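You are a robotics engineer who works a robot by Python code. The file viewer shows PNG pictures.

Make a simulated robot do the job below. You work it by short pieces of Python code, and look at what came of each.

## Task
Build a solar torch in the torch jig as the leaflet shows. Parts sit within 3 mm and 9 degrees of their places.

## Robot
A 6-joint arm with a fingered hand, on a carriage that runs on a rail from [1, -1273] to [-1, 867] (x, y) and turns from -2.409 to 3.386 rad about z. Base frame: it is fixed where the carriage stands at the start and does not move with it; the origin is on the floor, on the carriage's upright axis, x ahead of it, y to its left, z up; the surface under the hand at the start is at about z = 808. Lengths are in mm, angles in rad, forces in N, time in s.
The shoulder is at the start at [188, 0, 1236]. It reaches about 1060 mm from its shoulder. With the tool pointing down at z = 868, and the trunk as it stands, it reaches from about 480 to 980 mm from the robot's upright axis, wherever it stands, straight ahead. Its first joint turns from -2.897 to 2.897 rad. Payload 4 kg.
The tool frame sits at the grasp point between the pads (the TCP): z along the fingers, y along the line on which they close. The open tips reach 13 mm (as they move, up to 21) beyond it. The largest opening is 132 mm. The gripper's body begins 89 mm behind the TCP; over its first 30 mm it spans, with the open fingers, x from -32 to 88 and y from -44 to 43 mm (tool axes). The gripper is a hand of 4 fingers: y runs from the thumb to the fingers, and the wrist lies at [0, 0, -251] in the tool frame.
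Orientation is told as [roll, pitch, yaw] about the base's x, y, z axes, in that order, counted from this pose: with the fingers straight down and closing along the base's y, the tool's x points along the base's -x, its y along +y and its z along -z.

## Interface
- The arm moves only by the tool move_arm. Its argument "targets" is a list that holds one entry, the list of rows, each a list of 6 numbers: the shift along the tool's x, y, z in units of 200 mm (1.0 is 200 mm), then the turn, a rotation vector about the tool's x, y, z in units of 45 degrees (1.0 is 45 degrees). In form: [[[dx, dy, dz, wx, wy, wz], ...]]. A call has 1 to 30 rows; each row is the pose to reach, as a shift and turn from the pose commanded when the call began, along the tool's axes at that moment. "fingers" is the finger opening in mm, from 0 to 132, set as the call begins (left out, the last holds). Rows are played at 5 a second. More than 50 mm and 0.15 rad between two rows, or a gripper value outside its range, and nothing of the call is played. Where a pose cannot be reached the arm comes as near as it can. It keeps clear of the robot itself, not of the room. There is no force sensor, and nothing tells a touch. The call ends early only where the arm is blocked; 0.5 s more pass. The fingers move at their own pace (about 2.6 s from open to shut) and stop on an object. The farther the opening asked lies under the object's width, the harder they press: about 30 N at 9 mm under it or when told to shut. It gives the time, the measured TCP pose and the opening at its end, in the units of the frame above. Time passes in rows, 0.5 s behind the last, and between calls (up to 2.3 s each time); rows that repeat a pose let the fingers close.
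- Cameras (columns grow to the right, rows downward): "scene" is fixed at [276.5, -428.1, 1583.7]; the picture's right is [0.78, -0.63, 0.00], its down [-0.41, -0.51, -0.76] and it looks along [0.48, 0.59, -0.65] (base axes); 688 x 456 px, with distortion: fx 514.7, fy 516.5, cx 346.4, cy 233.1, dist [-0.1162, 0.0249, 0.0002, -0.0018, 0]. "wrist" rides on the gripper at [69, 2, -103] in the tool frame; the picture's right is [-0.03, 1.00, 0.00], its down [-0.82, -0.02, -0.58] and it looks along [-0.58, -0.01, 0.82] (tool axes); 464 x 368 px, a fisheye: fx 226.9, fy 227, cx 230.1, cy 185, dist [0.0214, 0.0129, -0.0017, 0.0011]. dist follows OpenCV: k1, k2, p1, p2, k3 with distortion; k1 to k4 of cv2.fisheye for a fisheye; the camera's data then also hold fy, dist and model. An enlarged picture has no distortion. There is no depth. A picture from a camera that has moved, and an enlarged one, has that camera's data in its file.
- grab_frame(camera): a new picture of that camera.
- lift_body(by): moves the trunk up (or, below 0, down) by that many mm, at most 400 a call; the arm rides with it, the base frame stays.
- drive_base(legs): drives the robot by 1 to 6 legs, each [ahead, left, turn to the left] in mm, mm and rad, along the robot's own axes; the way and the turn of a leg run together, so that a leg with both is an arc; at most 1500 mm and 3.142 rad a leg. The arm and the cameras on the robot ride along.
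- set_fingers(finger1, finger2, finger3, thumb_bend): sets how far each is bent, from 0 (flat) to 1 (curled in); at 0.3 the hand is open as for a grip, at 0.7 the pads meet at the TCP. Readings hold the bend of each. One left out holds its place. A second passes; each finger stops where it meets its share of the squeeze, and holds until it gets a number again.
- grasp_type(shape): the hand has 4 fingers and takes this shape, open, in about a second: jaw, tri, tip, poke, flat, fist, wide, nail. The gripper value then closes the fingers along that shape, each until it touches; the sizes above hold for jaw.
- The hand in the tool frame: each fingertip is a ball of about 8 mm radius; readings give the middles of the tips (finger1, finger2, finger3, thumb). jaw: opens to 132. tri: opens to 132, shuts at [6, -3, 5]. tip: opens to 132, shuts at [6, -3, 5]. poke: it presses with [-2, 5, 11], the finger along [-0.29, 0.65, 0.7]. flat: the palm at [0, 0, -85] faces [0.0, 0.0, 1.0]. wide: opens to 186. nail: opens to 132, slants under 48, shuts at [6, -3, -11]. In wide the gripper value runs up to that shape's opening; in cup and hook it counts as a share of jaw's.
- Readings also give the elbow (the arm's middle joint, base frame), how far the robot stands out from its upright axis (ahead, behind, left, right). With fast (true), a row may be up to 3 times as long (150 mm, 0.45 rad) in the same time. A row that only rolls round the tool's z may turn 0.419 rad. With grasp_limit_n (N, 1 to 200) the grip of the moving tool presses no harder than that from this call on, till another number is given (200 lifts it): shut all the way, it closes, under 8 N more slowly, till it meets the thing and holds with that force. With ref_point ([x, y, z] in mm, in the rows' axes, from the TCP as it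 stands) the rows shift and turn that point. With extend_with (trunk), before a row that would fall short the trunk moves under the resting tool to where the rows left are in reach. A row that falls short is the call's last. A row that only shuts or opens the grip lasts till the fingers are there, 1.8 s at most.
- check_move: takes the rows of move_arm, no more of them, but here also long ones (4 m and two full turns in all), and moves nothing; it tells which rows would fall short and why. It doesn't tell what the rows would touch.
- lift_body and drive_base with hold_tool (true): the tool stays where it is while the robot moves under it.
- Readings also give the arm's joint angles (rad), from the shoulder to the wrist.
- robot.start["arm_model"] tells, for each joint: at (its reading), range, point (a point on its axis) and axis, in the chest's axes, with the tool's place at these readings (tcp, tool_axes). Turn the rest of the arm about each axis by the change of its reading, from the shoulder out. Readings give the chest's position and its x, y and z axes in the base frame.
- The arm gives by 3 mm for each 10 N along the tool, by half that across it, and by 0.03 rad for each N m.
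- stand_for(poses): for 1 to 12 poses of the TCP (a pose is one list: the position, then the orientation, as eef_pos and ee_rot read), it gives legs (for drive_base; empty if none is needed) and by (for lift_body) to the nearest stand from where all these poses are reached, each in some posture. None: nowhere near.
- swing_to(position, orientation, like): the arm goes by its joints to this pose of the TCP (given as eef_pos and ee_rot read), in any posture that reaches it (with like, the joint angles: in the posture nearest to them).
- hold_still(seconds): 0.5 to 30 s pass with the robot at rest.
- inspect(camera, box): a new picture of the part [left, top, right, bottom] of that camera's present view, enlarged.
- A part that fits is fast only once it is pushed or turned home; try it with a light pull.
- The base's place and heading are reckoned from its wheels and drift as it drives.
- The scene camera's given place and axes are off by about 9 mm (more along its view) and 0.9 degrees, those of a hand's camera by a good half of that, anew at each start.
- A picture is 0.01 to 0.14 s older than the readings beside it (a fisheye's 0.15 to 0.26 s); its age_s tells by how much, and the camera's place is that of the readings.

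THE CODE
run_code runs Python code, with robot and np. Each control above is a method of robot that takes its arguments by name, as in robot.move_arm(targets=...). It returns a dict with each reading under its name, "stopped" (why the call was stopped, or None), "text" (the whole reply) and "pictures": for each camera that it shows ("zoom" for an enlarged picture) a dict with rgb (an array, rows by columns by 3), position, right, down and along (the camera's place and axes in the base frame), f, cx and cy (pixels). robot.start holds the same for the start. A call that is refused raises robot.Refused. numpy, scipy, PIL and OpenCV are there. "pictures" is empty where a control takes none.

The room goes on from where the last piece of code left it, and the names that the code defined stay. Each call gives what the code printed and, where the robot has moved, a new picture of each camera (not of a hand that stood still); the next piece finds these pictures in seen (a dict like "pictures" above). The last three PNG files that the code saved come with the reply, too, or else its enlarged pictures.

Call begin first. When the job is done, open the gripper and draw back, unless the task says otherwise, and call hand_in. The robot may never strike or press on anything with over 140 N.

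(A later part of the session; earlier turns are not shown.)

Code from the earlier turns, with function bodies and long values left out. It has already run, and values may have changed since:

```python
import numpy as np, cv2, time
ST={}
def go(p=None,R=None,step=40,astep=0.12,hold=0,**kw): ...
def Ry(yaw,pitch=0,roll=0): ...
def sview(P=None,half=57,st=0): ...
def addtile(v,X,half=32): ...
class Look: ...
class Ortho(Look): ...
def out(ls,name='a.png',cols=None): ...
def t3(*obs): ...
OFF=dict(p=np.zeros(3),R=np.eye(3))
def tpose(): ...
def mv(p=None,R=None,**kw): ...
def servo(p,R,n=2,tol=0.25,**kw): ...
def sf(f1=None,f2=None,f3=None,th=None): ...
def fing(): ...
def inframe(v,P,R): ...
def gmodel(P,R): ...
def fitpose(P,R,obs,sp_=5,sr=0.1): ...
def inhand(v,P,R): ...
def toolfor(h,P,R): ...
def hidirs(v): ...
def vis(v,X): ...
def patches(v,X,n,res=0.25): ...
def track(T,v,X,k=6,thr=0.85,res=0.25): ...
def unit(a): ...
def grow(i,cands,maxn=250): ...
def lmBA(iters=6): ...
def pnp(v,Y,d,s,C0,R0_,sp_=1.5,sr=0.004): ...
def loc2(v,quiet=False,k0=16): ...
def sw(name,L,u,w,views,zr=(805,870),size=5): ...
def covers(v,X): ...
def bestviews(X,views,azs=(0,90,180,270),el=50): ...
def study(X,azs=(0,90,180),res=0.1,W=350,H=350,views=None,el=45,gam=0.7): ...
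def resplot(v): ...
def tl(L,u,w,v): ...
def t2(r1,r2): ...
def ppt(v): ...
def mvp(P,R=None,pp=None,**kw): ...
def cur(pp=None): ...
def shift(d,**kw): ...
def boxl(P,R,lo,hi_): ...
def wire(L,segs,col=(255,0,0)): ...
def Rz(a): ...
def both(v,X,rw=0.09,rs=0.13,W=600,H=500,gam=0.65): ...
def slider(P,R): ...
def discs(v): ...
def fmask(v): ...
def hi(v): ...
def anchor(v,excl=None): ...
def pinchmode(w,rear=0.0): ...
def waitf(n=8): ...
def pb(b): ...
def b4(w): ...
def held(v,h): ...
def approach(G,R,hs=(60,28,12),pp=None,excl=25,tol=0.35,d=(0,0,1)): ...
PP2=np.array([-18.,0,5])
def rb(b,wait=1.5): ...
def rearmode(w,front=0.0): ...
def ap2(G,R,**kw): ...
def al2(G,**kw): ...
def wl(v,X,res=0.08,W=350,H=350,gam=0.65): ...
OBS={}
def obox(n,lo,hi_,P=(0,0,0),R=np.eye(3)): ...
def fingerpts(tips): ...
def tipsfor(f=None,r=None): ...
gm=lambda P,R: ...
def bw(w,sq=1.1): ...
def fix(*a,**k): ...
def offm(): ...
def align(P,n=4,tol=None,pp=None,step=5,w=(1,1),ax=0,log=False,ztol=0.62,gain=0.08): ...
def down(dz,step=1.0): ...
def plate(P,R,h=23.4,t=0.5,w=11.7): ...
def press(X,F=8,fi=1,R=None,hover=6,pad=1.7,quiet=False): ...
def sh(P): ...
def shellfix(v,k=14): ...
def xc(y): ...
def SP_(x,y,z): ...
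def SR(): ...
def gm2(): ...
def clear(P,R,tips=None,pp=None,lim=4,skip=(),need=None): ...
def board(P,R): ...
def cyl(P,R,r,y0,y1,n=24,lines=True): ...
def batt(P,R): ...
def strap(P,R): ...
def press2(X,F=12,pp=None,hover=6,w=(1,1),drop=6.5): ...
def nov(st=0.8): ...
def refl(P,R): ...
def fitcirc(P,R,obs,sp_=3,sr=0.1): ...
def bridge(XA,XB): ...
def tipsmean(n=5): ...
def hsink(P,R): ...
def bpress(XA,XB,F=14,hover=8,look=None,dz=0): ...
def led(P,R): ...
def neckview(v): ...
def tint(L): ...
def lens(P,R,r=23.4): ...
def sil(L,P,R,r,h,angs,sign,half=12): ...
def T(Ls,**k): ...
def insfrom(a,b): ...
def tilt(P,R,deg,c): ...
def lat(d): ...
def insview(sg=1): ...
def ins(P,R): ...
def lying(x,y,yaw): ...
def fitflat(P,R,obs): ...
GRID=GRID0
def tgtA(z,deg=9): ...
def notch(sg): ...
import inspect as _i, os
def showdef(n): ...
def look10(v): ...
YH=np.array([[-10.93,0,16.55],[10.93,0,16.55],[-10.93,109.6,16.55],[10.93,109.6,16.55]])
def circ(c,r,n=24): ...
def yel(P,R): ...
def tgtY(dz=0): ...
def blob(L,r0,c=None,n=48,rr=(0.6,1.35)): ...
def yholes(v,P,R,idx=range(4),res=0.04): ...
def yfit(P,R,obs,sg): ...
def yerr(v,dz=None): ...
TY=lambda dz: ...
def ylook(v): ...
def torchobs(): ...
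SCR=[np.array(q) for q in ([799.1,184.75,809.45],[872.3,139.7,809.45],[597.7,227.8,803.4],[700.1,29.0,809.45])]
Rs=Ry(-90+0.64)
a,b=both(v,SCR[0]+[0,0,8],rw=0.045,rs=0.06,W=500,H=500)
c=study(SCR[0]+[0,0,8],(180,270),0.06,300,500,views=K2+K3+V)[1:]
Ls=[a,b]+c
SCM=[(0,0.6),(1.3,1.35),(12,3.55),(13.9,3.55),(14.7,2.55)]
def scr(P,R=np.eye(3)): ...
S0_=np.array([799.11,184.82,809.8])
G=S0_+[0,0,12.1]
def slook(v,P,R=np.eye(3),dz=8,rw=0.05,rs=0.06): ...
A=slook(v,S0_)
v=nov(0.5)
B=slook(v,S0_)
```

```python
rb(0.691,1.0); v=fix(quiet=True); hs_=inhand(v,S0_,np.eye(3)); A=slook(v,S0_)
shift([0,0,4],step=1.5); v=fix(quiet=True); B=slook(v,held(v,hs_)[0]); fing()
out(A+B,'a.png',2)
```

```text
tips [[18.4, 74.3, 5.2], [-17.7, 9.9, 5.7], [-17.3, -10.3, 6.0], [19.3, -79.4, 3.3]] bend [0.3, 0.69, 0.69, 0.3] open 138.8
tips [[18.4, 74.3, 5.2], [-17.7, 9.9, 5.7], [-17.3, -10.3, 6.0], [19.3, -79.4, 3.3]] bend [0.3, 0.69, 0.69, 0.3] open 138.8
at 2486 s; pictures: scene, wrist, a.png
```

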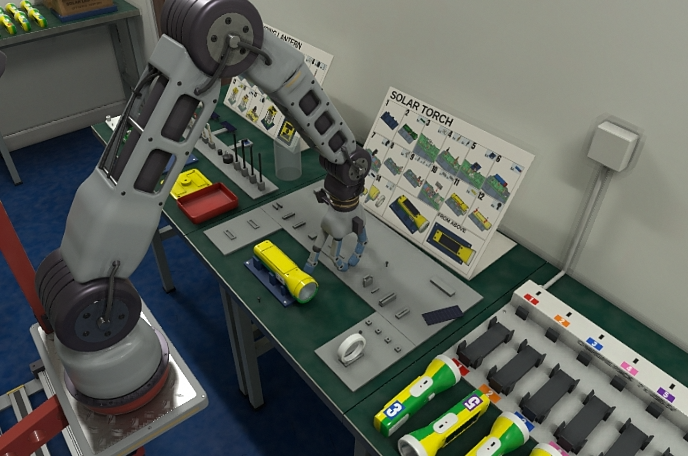

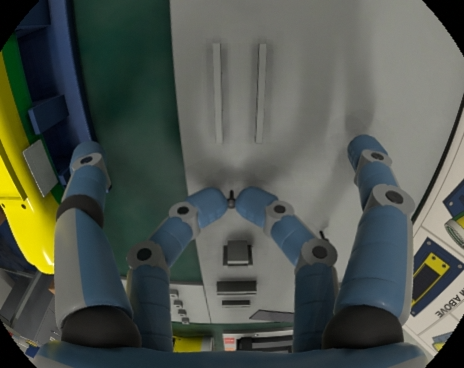

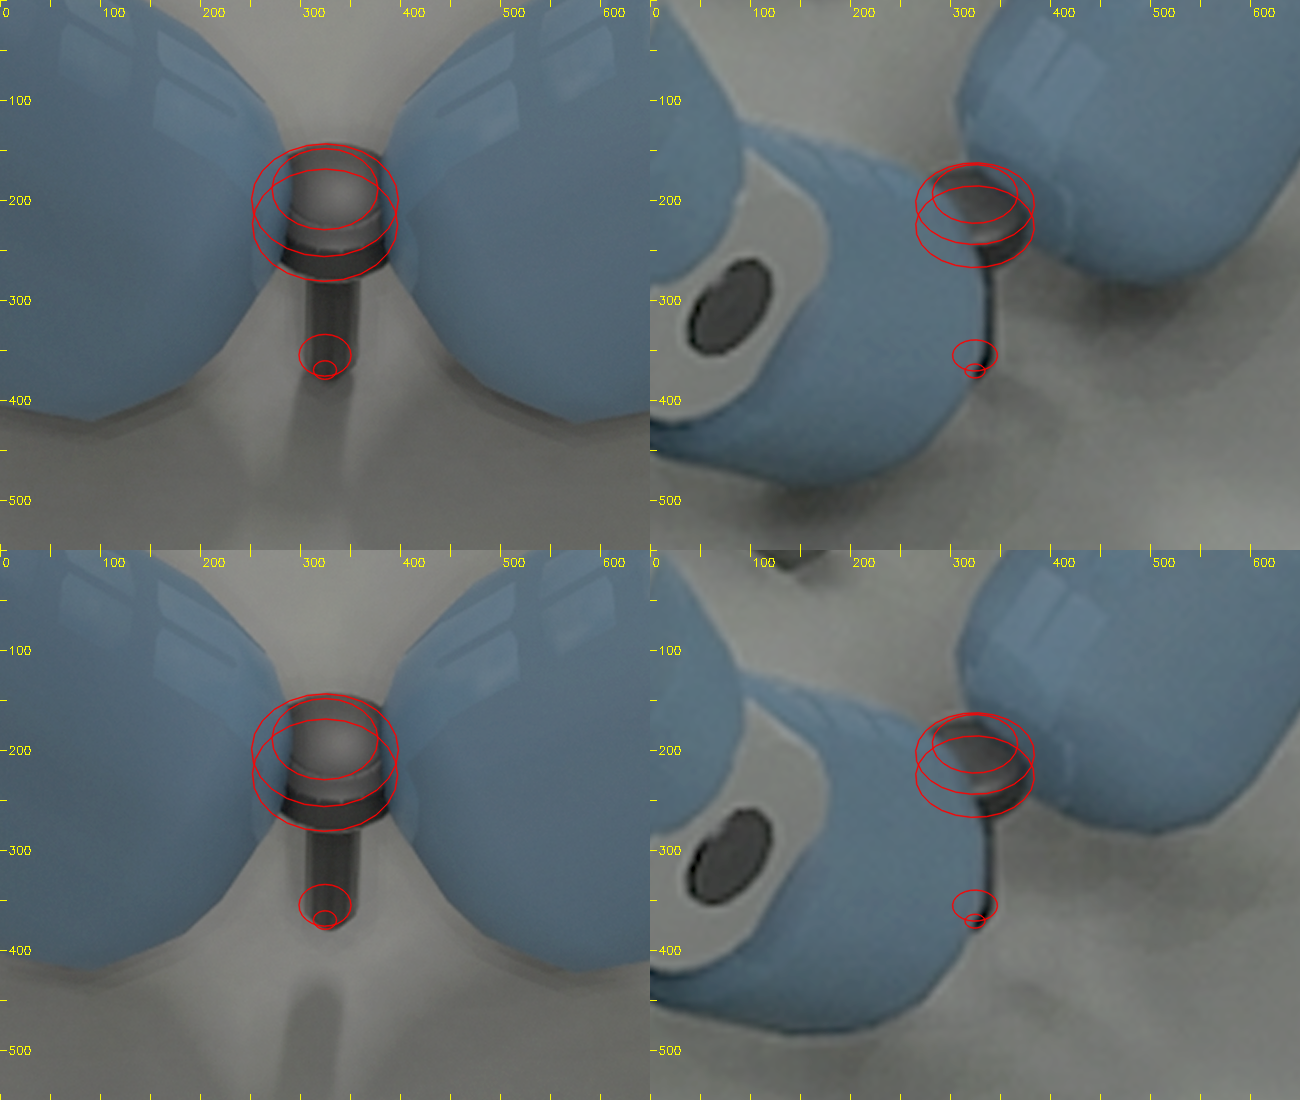

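```python
hs_=inhand(v,held(v,hs_)[0]+[-0.35,0,0],np.eye(3)); OBS.pop('screw0')
shift([0,0,15],step=6); shift([0,0,65],step=20)
HV_=[]
for y in (142,200,252):
    mv([670.5,y,908],Rs,step=25); v=fix(); HV_.append(v)
P_,R_=tgtY(0); HO=[]; Lh=[]
for v in HV_:
    L,ob=yholes(v,P_,R_,[0,1] if v is HV_[0] else range(4)); HO.append(ob); Lh+=L
out(Lh,'a.png',6)
```

```text
loc 66/394 med 0.00052 sd 0.06 tool [671.75 142.17 908.19] [  0.16  -0.08 -89.33] -cmd [-1.46  1.76 -2.17]
loc 122/367 med 0.00038 sd 0.05 tool [670.08 199.59 907.76] [ -0.27   0.17 -89.38] -cmd [-1.88  1.35 -2.41]
loc 140/377 med 0.00040 sd 0.04 tool [670.98 251.29 907.56] [  0.08  -0.2  -89.41] -cmd [-1.4   0.64 -2.85]
0 [-0.31  0.57] r 1.80 | 1 [-0.41  0.61] r 1.80 | 
0 [-0.07  0.77] r 1.68 | 1 [-0.67  0.38] r 1.56 | 2 [-0. -0.] r 1.02 | 3 [-0. -0.] r 1.02 | 
0 [ 0.49 -0.67] r 1.66 | 1 [-0.87  0.85] r 1.61 | 2 [0.21 0.05] r 1.78 | 3 [ 0.06 -0.  ] r 1.79 |
at 2494 s; pictures: scene, wrist, a.png
```

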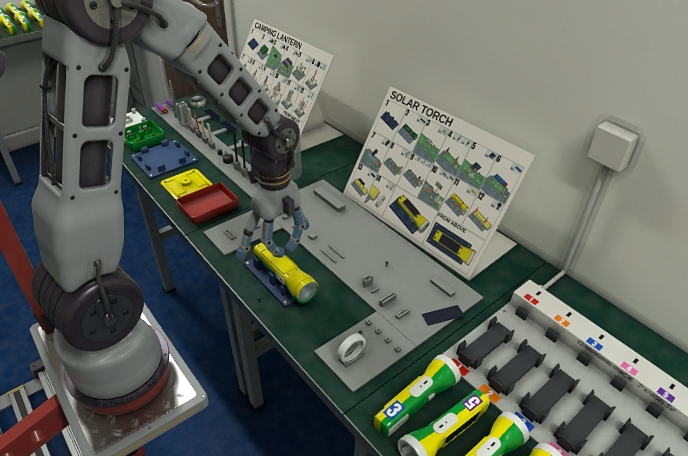

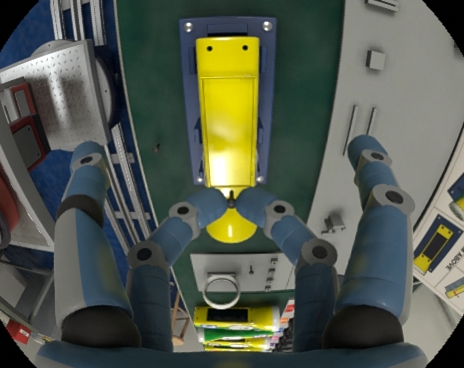

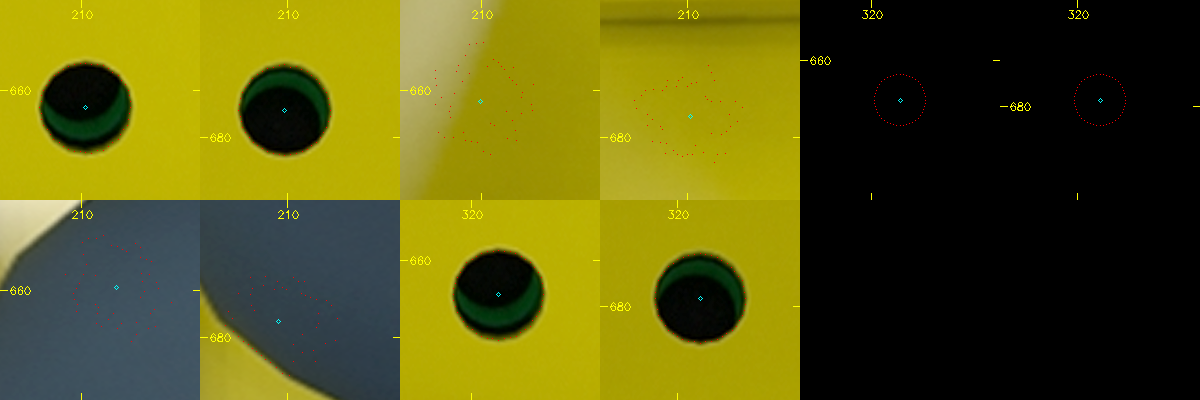

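```python
for v_ in HV_[:2]: v_['tiles']=v_['tiles'][:len(GRID)]
HO=[];Lh=[]
for v_,idx in zip(HV_,([0,1],[0,1],[2,3])):
    L,ob=yholes(v_|dict(cam='x'),P_,R_,idx); HO.append(ob); Lh+=L
s=sview([[670,210,862]]); L,ob=yholes(s,P_,R_,[0,1]); Lh+=L
for i in (0,1): print(t3((HO[0][i][0],*HO[0][i][2]),(HO[1][i][0],*HO[1][i][2])),P_+R_@YH[i])
out(Lh,'a.png',4)
```

```text
0 [-0.1  -0.02] r 1.77 | 1 [-0.27 -0.04] r 1.77 | 
0 [-0.03  0.2 ] r 1.81 | 1 [-0.15  0.18] r 1.80 | 
2 [0.23 0.02] r 1.79 | 3 [ 0.06 -0.  ] r 1.79 | 
0 [-0.21 -0.34] r 1.75 | 1 [-0.38 -0.47] r 1.69 | 
(array([659.52, 209.23, 861.57]), array([0.04, 0.04])) [659.63 209.27 862.15]
(array([681.32, 209.46, 861.58]), array([0.06, 0.06])) [681.49 209.51 862.15]
at 2494 s; pictures: a.png
```

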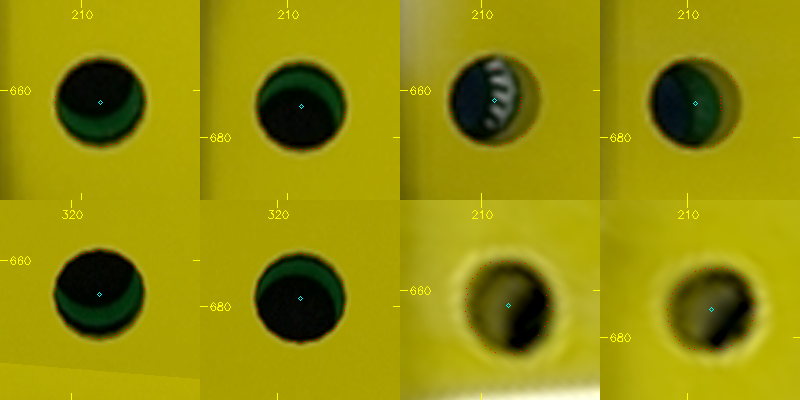

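```python
HOL=[np.array([659.52,209.23,861.6]),np.array([681.32,209.46,861.6]),P_+R_@YH[2]+[0.18,0.02,-0.4],P_+R_@YH[3]+[0.1,0,-0.4]]; print(HOL)
def hlook(v,Hh,dz=4):
    P,R=held(v,hs_); a,b=both(v,Hh+[0,0,dz],rw=0.045,rs=0.055,W=650,H=600)
    for L in (a,b): wire(L,scr(P,R)[:3]); L.line(circ(Hh,1.8),(0,255,255)); 
    print('tip-hole',P-Hh); return [a,b]
Hh=HOL[0]; mvp(Hh+[0,0,25],Rs,pp=hs_[0],step=20); v=fix(); v=align(Hh+[0,0,8],pp=hs_[0],n=2,step=6); v=align(Hh+[0,0,2],pp=hs_[0],n=2,step=3); out(hlook(v,Hh))
```

```text
[array([659.52, 209.23, 861.6 ]), array([681.32, 209.46, 861.6 ]), array([658.59, 318.88, 861.75]), array([680.37, 319.1 , 861.75])]
loc 94/332 med 0.00038 sd 0.05 tool [659.57 227.78 903.76] [  0.08  -0.2  -89.37] -cmd [-1.16  0.96 -2.39]
align n 75 err [ 0.25  0.3  -0.32] rpy [  0.1   -0.22 -89.37]
align n 71 err [ 0.26  0.3  -0.1 ] rpy [  0.07  -0.19 -89.38]
tip-hole [0.26 0.3  1.9 ]
at 2499 s; pictures: scene, wrist, a.png
```

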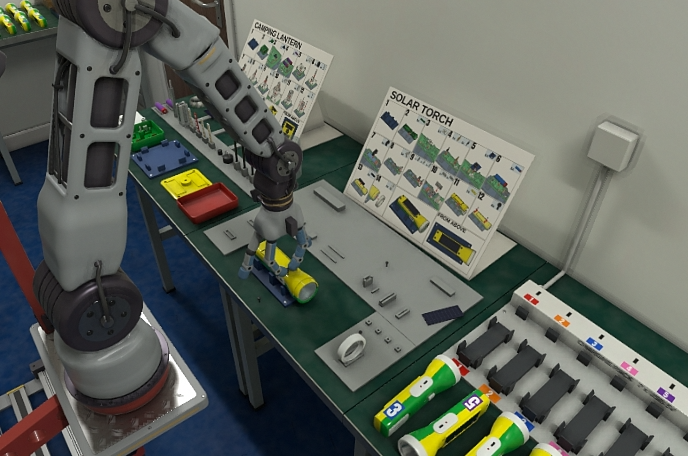

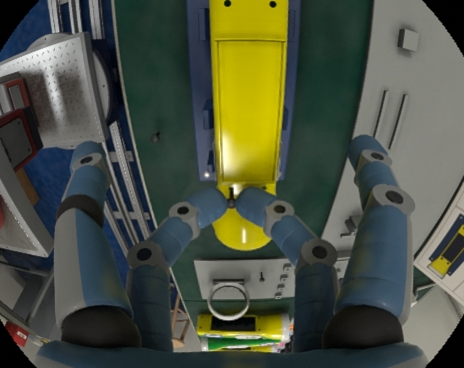

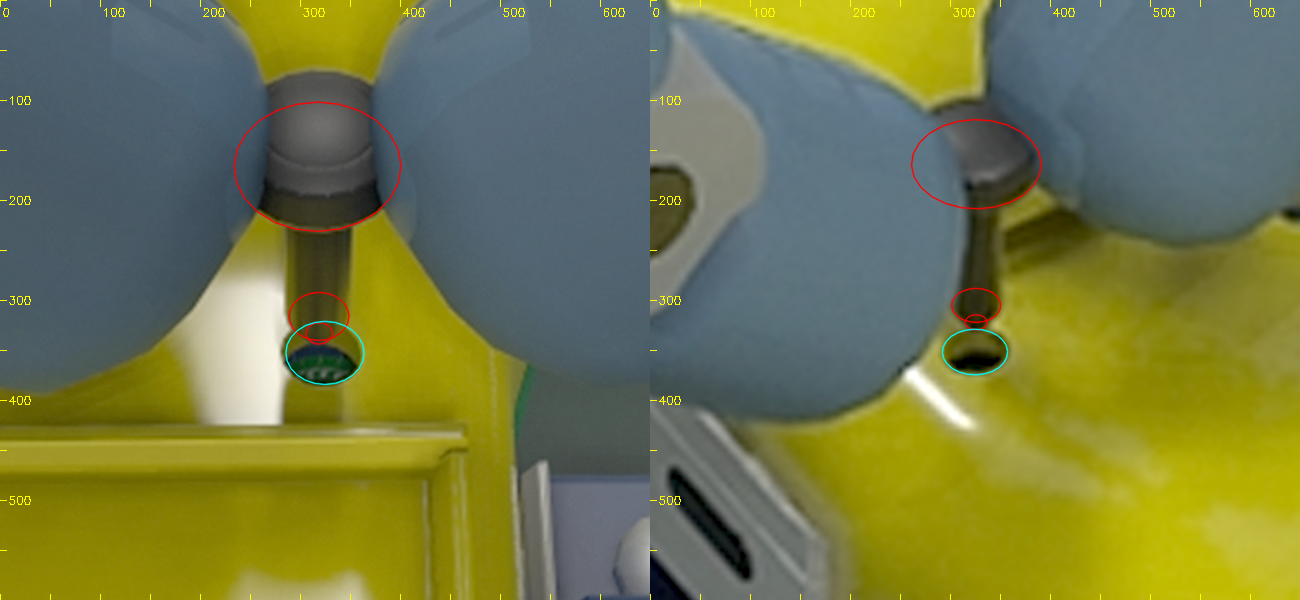

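```python
go(ST['cp']+[0,0,-4],step=1); v=fix(quiet=True); A=hlook(v,Hh); print(OFF['p'])
go(ST['cp']+[0,0,-2],step=1); v=fix(quiet=True); B=hlook(v,Hh); print(OFF['p']); out(A+B,'a.png',2)
```

```text
tip-hole [ 0.53  0.25 -1.74]
[-1.29  0.98 -2.  ]
tip-hole [ 0.59  0.25 -3.8 ]
[-1.23  0.98 -2.06]
at 2502 s; pictures: scene, wrist, a.png
```

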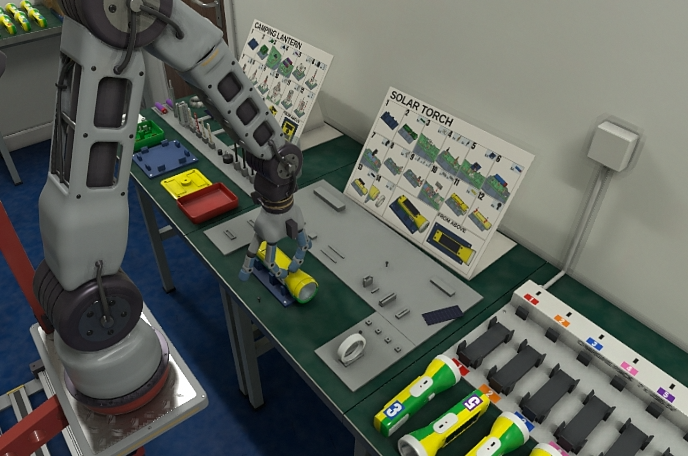

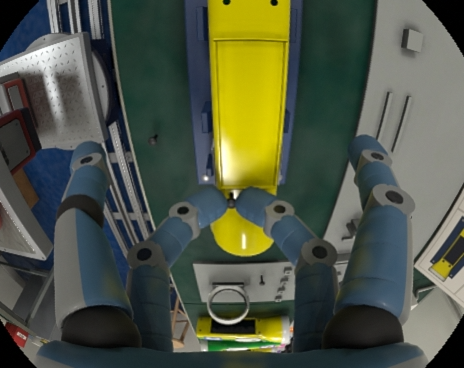

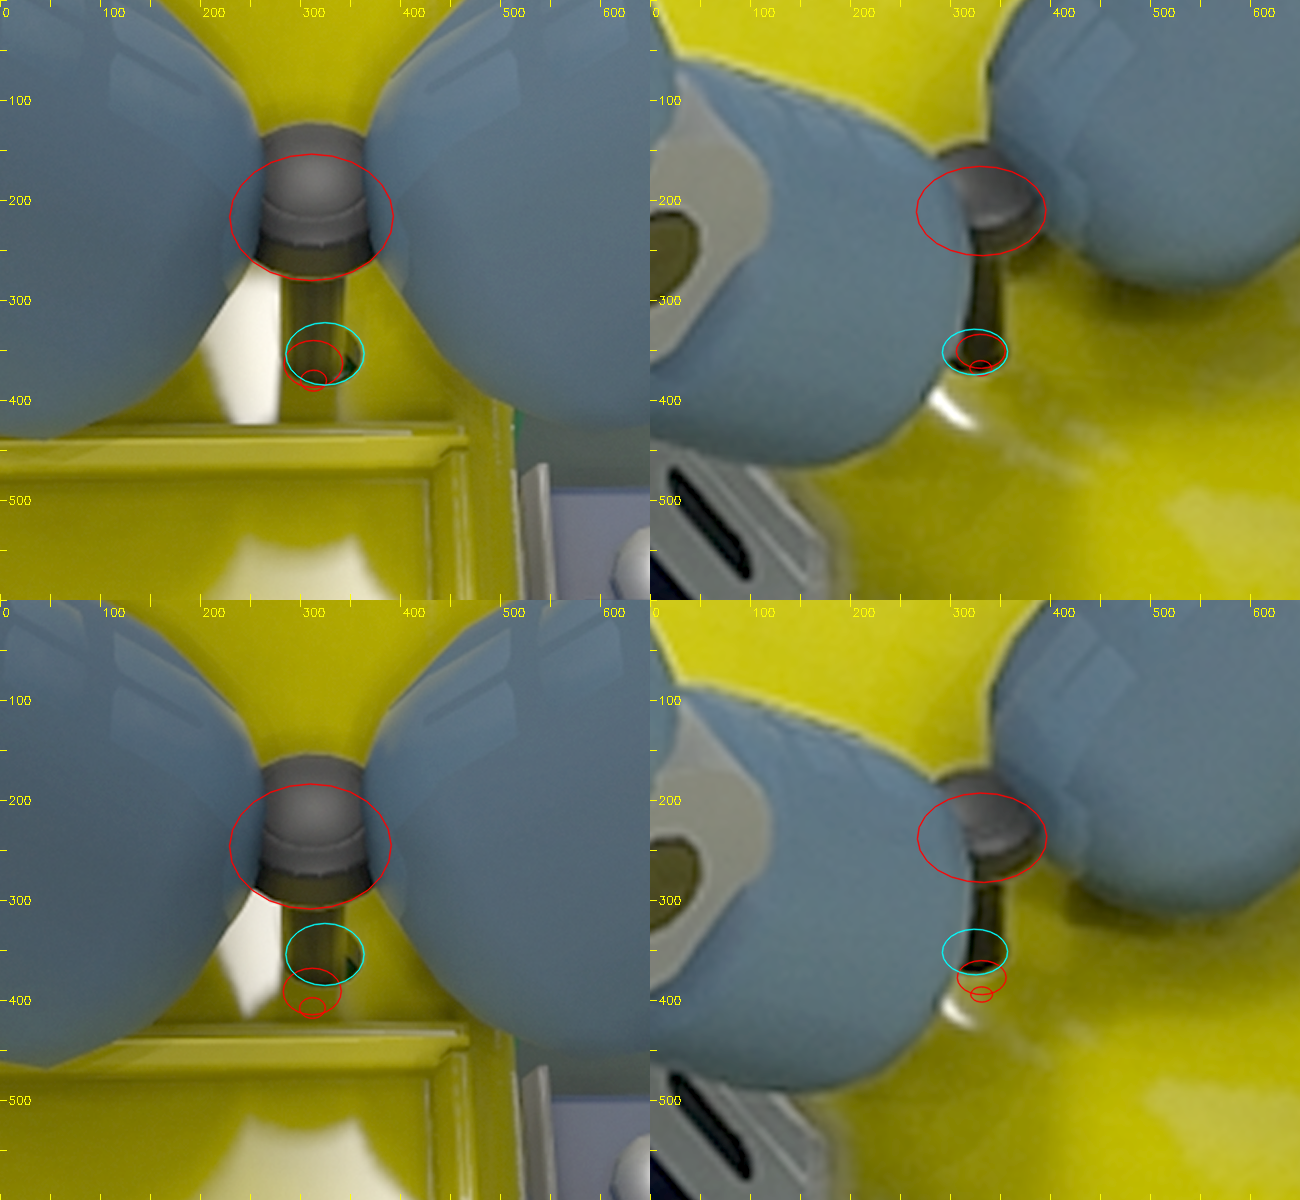

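```python
go(ST['cp']+[0,0,-1],step=1); v=fix(quiet=True); A=hlook(v,Hh); print(OFF['p'])
rb(0.682,0.8); rb(0.672,0.8); shift([0,0,6],step=2); v=fix(quiet=True)
a,b=both(v,Hh+[0,0,4],rw=0.045,rs=0.055,W=650,H=600)
for L in (a,b): wire(L,scr(Hh-[0,0,12])[2:])
out(A+[a,b],'a.png',2)
```

```text
tip-hole [ 0.79  0.03 -3.77]
[-1.03  0.74 -1.01]
tips [[18.4, 74.3, 5.2], [-18.5, 11.8, 4.8], [-18.6, -11.2, 4.5], [19.3, -79.4, 3.3]] bend [0.3, 0.67, 0.68, 0.3] open 138.8
tips [[18.4, 74.3, 5.2], [-17.9, 12.5, 5.6], [-18.2, -13.6, 4.9], [19.3, -79.4, 3.3]] bend [0.3, 0.67, 0.67, 0.3] open 138.8
at 2510 s; pictures: scene, wrist, a.png
```

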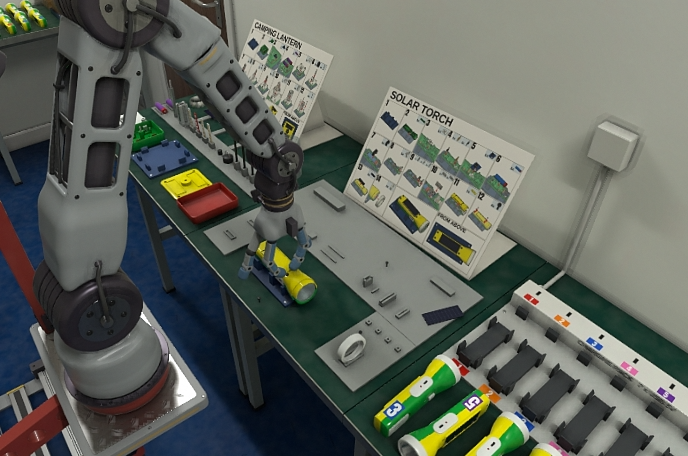

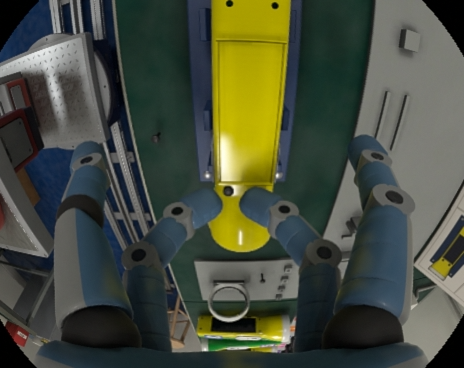

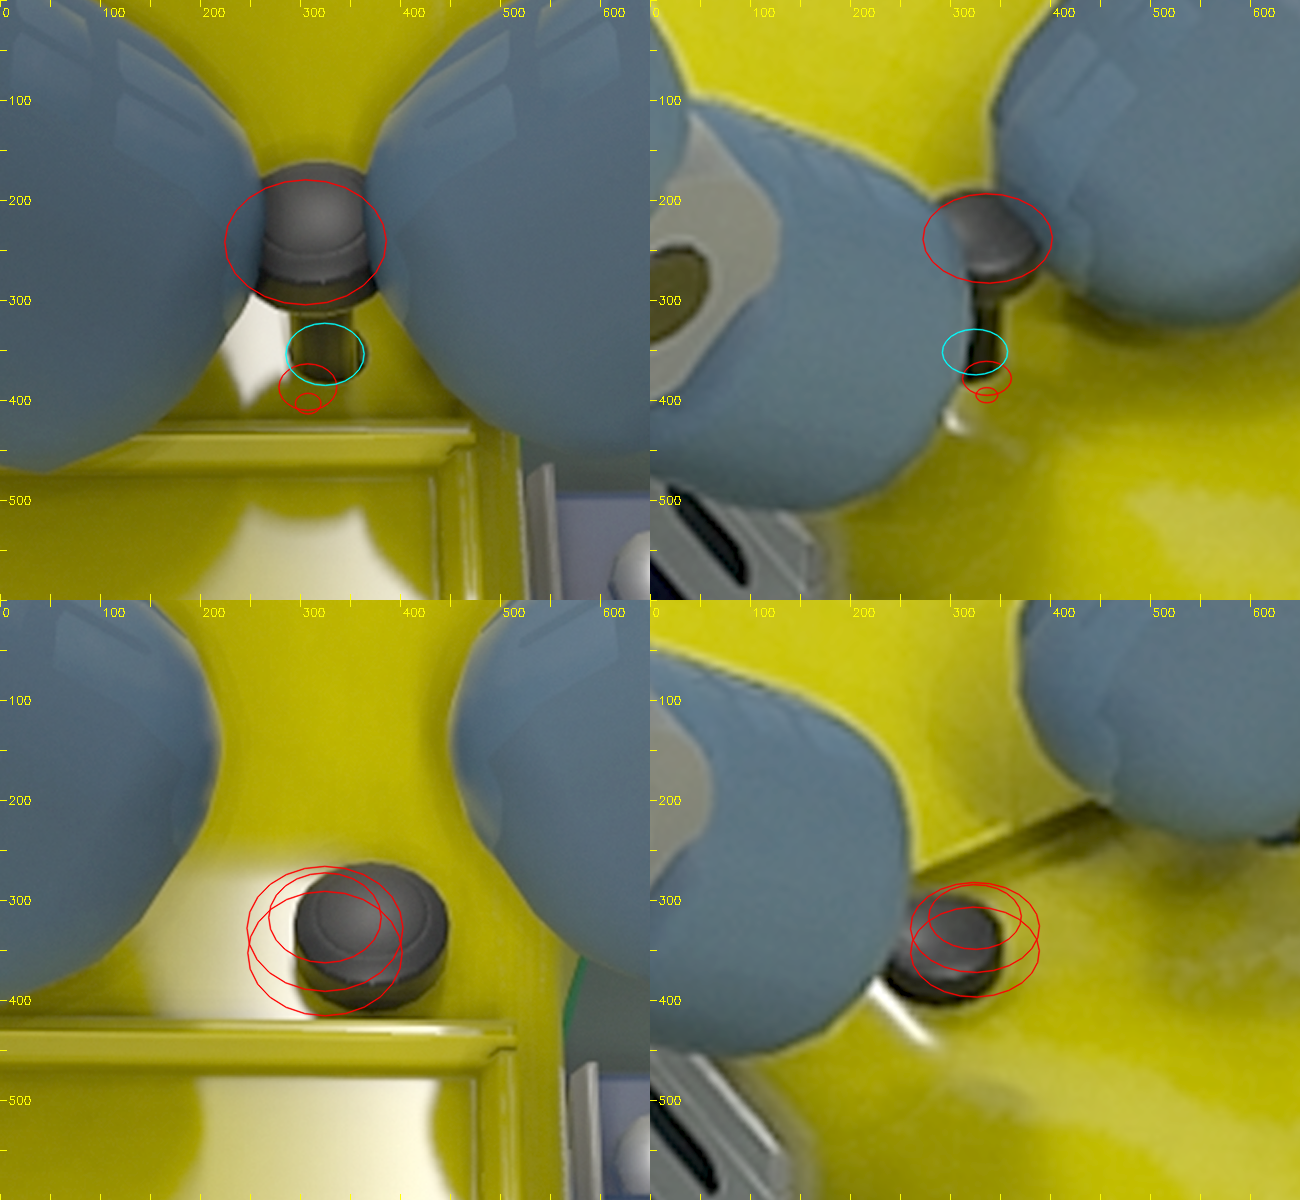

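```python
shift([0,0,25],step=10); mv([670.5,252,908],Rs,step=25); v=fix(); P_,R_=tgtY(0)
a=Ortho(v,[670,240,861.7],0.15,1300,450,gam=0.8); wire(a,yel(P_-[0,0,.45],R_))
s=sview([[670,190,850],[665,240,850],[665,300,850]]); b=Look(s,[667,240,848],0.14,1300,950,gam=0.65); wire(b,yel(P_-[0,0,.45],R_))
out([a,b],'a.png',1)
```

```text
loc 147/376 med 0.00039 sd 0.04 tool [670.89 251.93 908.  ] [  0.5  -0.  -89.4] -cmd [-1.49  0.89 -2.3 ]
at 2512 s; pictures: scene, wrist, a.png
```

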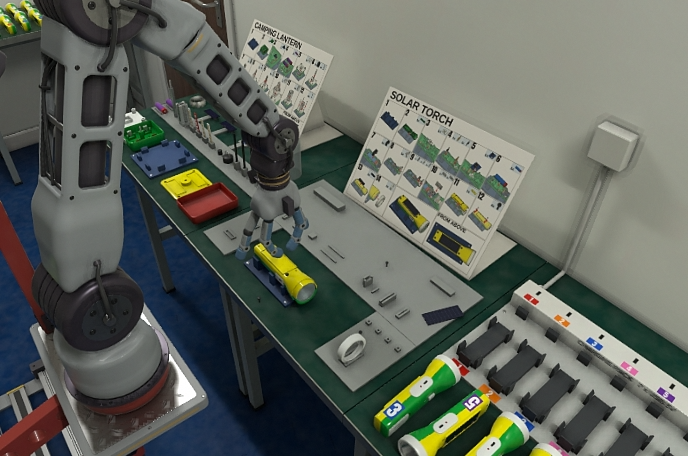

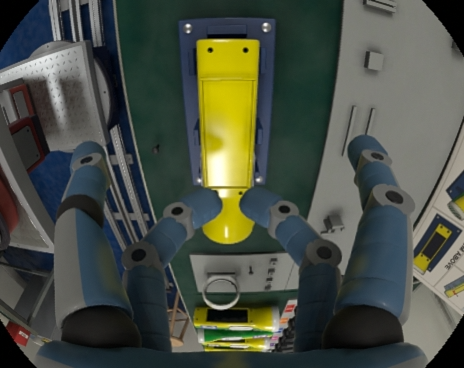

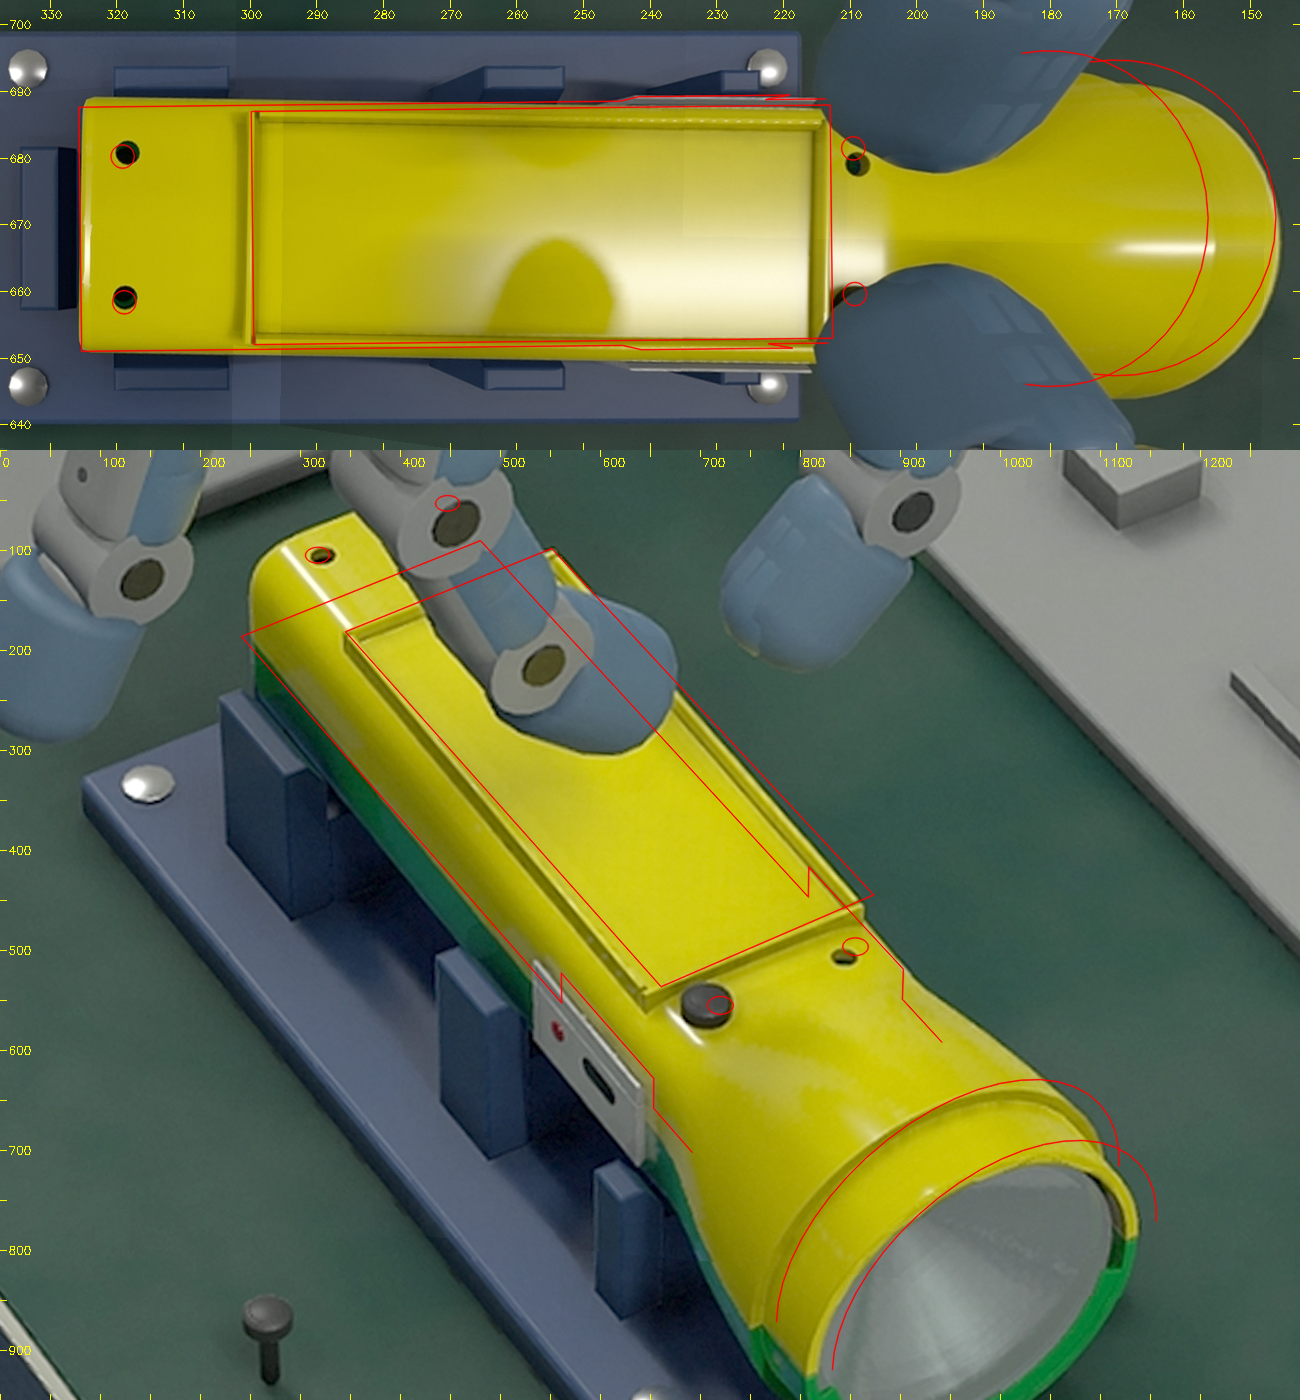

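```python
def holeat(v,X,res=0.04,W=260):
    addtile(v,X,32); L=Ortho(v,X,res,W,W,gam=0.8); g=cv2.GaussianBlur(L.im[...,0].astype(np.float32),(0,0),18); k=np.unravel_index(g[40:-40,40:-40].argmin(),(W-80,W-80))
    c,r,E=blob(L,1.78,c=(k[1]+40,k[0]+40))
    for e in E: cv2.circle(L.im,(int(round(e[0])),int(round(e[1]))),0,(255,0,0),1)
    Q=L.pt(*c); print('hole',Q,'d',(Q-X)[:2],'r %.2f'%r); return Q,L
def setT(i,Qi,j,Qj):
    d=Qj-Qi; m=YH[j]-YH[i]; a=np.degrees(np.arctan2(d[1],d[0])-np.arctan2(m[1],m[0])); R=Rz(a); P=(Qi+Qj)/2-R@(YH[i]+YH[j])/2
    TP['P']=P; TP['R']=R; TP['a']=a; print('torch',P,'yaw %.2f'%a); torchobs()
TP={}
def tgtY(dz=0): return TP['P']+[0,0,dz],TP['R']
q1,_=holeat(v,np.array([679.1,208.9,861.6])); q3,_=holeat(v,np.array([680.9,318.4,861.7])); setT(1,q1,3,q3)
def pick1(i,R,hs=(50,22)):
    S=SCR[i]+[0,0,0.35]; G=S+[0,0,11.7]; clear(G,R,tipsfor(132,13),pp=PP2,lim=6,skip=('screw%d'%i,),need=2)
    rb(0.7-14/335.,0.5); c=cur(PP2); mvp([c[0],c[1],max(c[2],905)],pp=PP2,step=25); mvp([G[0],G[1],905],R,pp=PP2,step=35); v=ap2(G,R,hs=hs)
    return v,S
Rs=Ry(-90); v,S0_=pick1(1,Rs); out(slook(v,S0_))
```

```text
hole [679.09 208.76 861.6 ] d [-0.01 -0.14] r 1.82
hole [680.85 318.36 861.7 ] d [-0.05 -0.04] r 1.79
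torch [668.16 208.94 845.1 ] yaw -0.92
clear: ['tray-f1tip 4.0']
tips [[18.4, 74.3, 5.2], [-18.3, 16.6, 5.1], [-17.4, -16.4, 5.0], [19.3, -79.4, 3.3]] bend [0.3, 0.65, 0.65, 0.3] open 138.7
align n 61 err [-0.28 -0.21 -0.47] rpy [  0.02  -0.13 -89.84]
at 2521 s; pictures: scene, wrist, a.png
```

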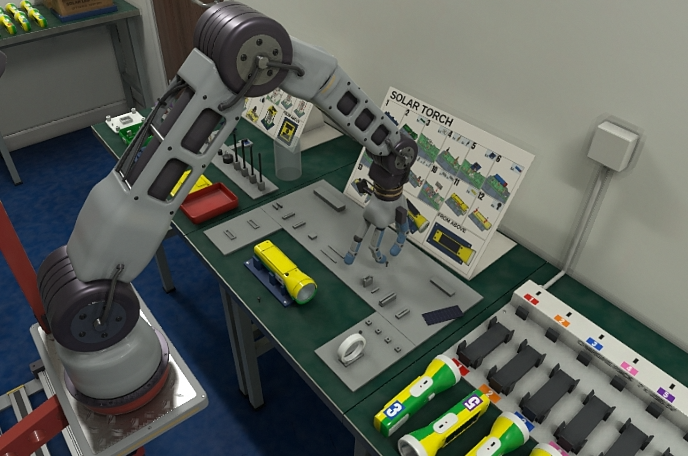

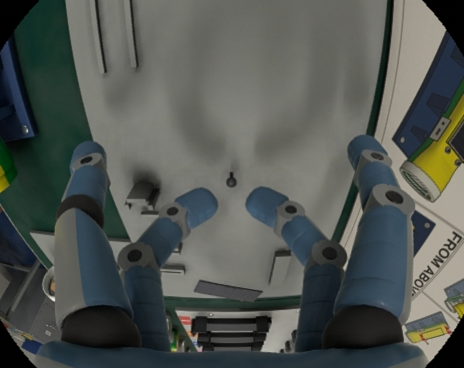

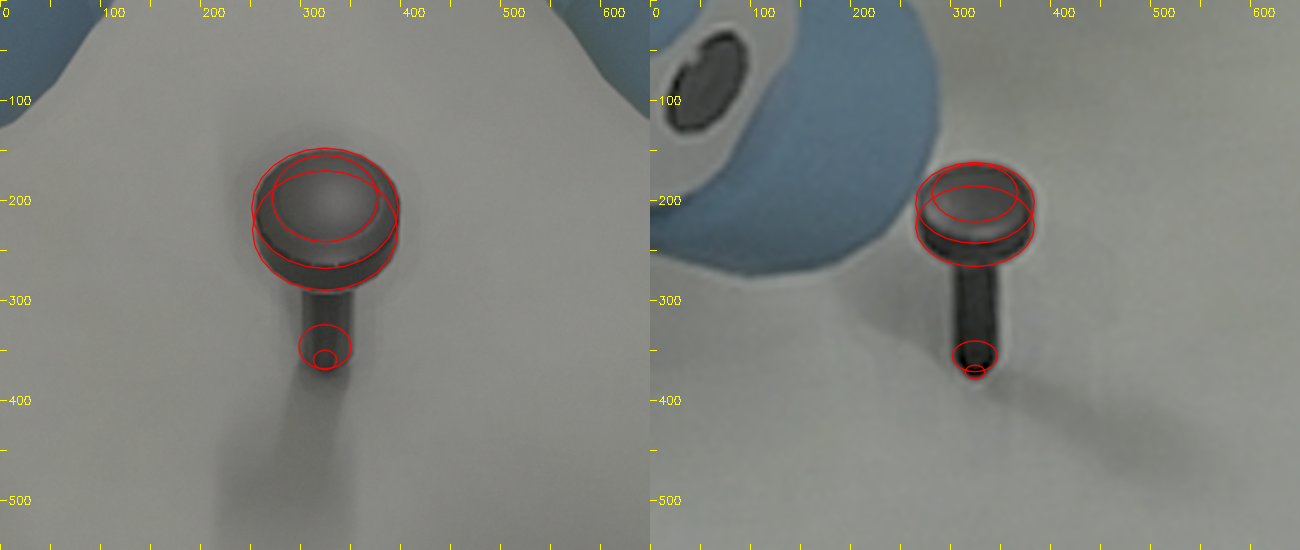

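```python
def pick2(S):
    global hs_
    G=S+[0,0,11.65]; v=al2(G+[0,0,9],n=2,step=5); anchor(v,(G,25)); v=al2(G,n=2,step=3); e=cur(PP2)-G
    if np.abs(e[:2]).max()>0.75 or abs(e[2])>0.7: out(slook(v,S)); raise RuntimeError('off')
    rb(0.673,0.6); rb(0.683,0.6); rb(0.691,1.0); v=fix(quiet=True); h=inhand(v,S,np.eye(3)); h[0][1]=0.0; hs_=h; A=slook(v,held(v,hs_)[0])
    shift([0,0,4],step=1.5); v=fix(quiet=True); B=slook(v,held(v,hs_)[0]); out(A+B,'a.png',2); print(hs_[0]); return v
print(hs_[0]); v=pick2(S0_)
```

```text
[-18.22  -0.01  16.7 ]
align n 49 err [-0.23 -0.23  0.33] rpy [  0.04  -0.19 -89.85]
align n 43 err [-0.15 -0.33 -0.09] rpy [  0.07  -0.25 -89.87]
tips [[18.4, 74.3, 5.2], [-18.5, 13.0, 5.1], [-18.2, -12.7, 4.3], [19.3, -79.4, 3.3]] bend [0.3, 0.67, 0.67, 0.3] open 138.7
tips [[18.4, 74.3, 5.2], [-18.0, 11.7, 5.2], [-17.7, -11.0, 5.3], [19.3, -79.4, 3.3]] bend [0.3, 0.68, 0.68, 0.3] open 138.7
tips [[18.4, 74.3, 5.2], [-18.1, 9.5, 4.3], [-17.3, -9.8, 6.1], [19.3, -79.4, 3.3]] bend [0.3, 0.69, 0.69, 0.3] open 138.7
[-17.64   0.    17.05]
at 2533 s; pictures: scene, wrist, a.png
```

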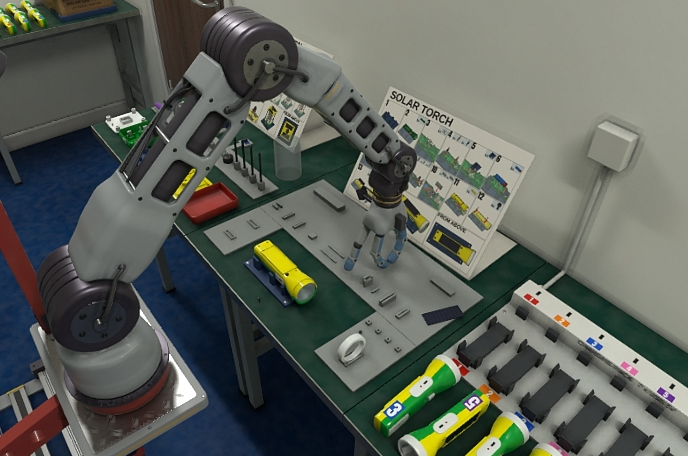

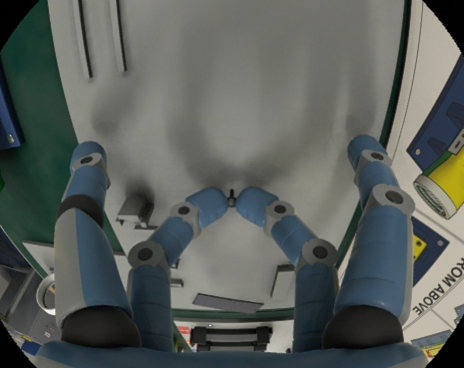

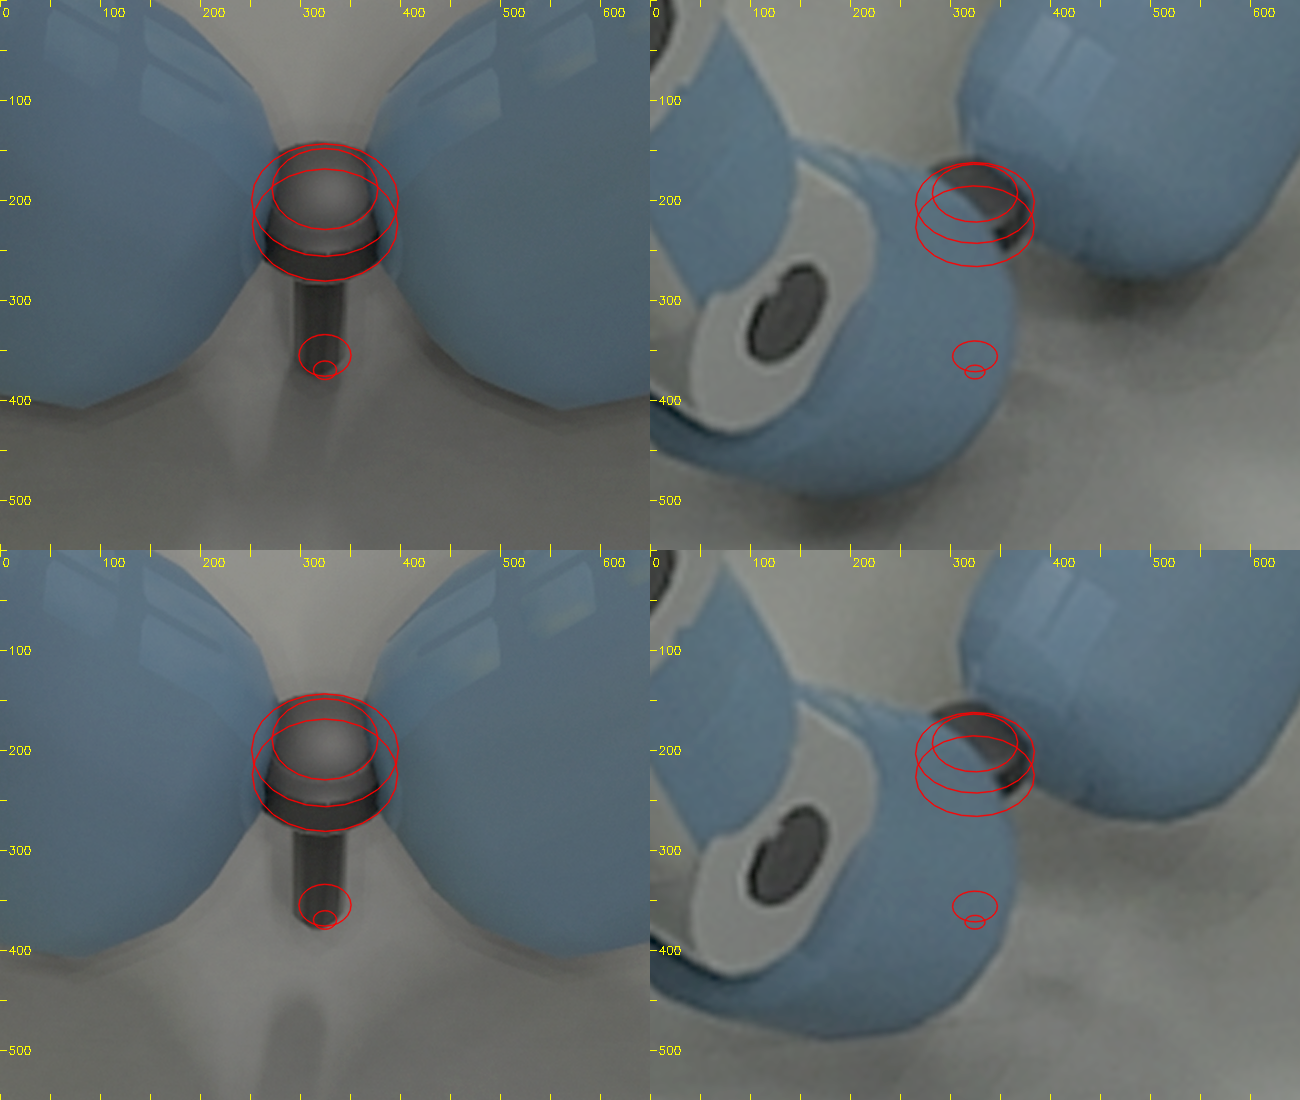

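```python
hs_=inhand(v,held(v,hs_)[0]+[0.25,0,0],np.eye(3)); OBS.pop('screw1')
def place1(k,R):
    P,Rr=tgtY(0); Hh=P+Rr@YH[k]; Hh[2]=861.6 if k<2 else 861.7
    shift([0,0,15],step=6); c=cur(hs_[0]); mvp([c[0],c[1],892],pp=hs_[0],step=20)
    if isinstance(R,list):
        for r in R[:-1]: mvp([c[0],c[1],892],r,pp=hs_[0])
        R=R[-1]
    mvp([Hh[0],Hh[1],892],R,pp=hs_[0],step=25); v=fix(); v=align(Hh+[0,0,9],pp=hs_[0],n=2,step=6)
    Hh,L=holeat(v,Hh); v=align(Hh+[0,0,2],pp=hs_[0],n=3,step=3); out(hlook(v,Hh)+[L]); return v,Hh
v,Hh=place1(1,Rs)
```

```text
loc 125/369 med 0.00049 sd 0.05 tool [681.46 226.37 908.41] [ -0.42   0.17 -89.88] -cmd [-1.36  1.34 -2.63]
align n 105 err [-0.44 -0.25  0.36] rpy [ -0.41   0.16 -89.87]
hole [679.12 208.75 861.6 ] d [ 0.03 -0.02] r 1.84
align n 98 err [-0.42 -0.26  0.39] rpy [ -0.39   0.16 -89.87]
tip-hole [-0.42 -0.26  2.39]
at 2542 s; pictures: scene, wrist, a.png
```

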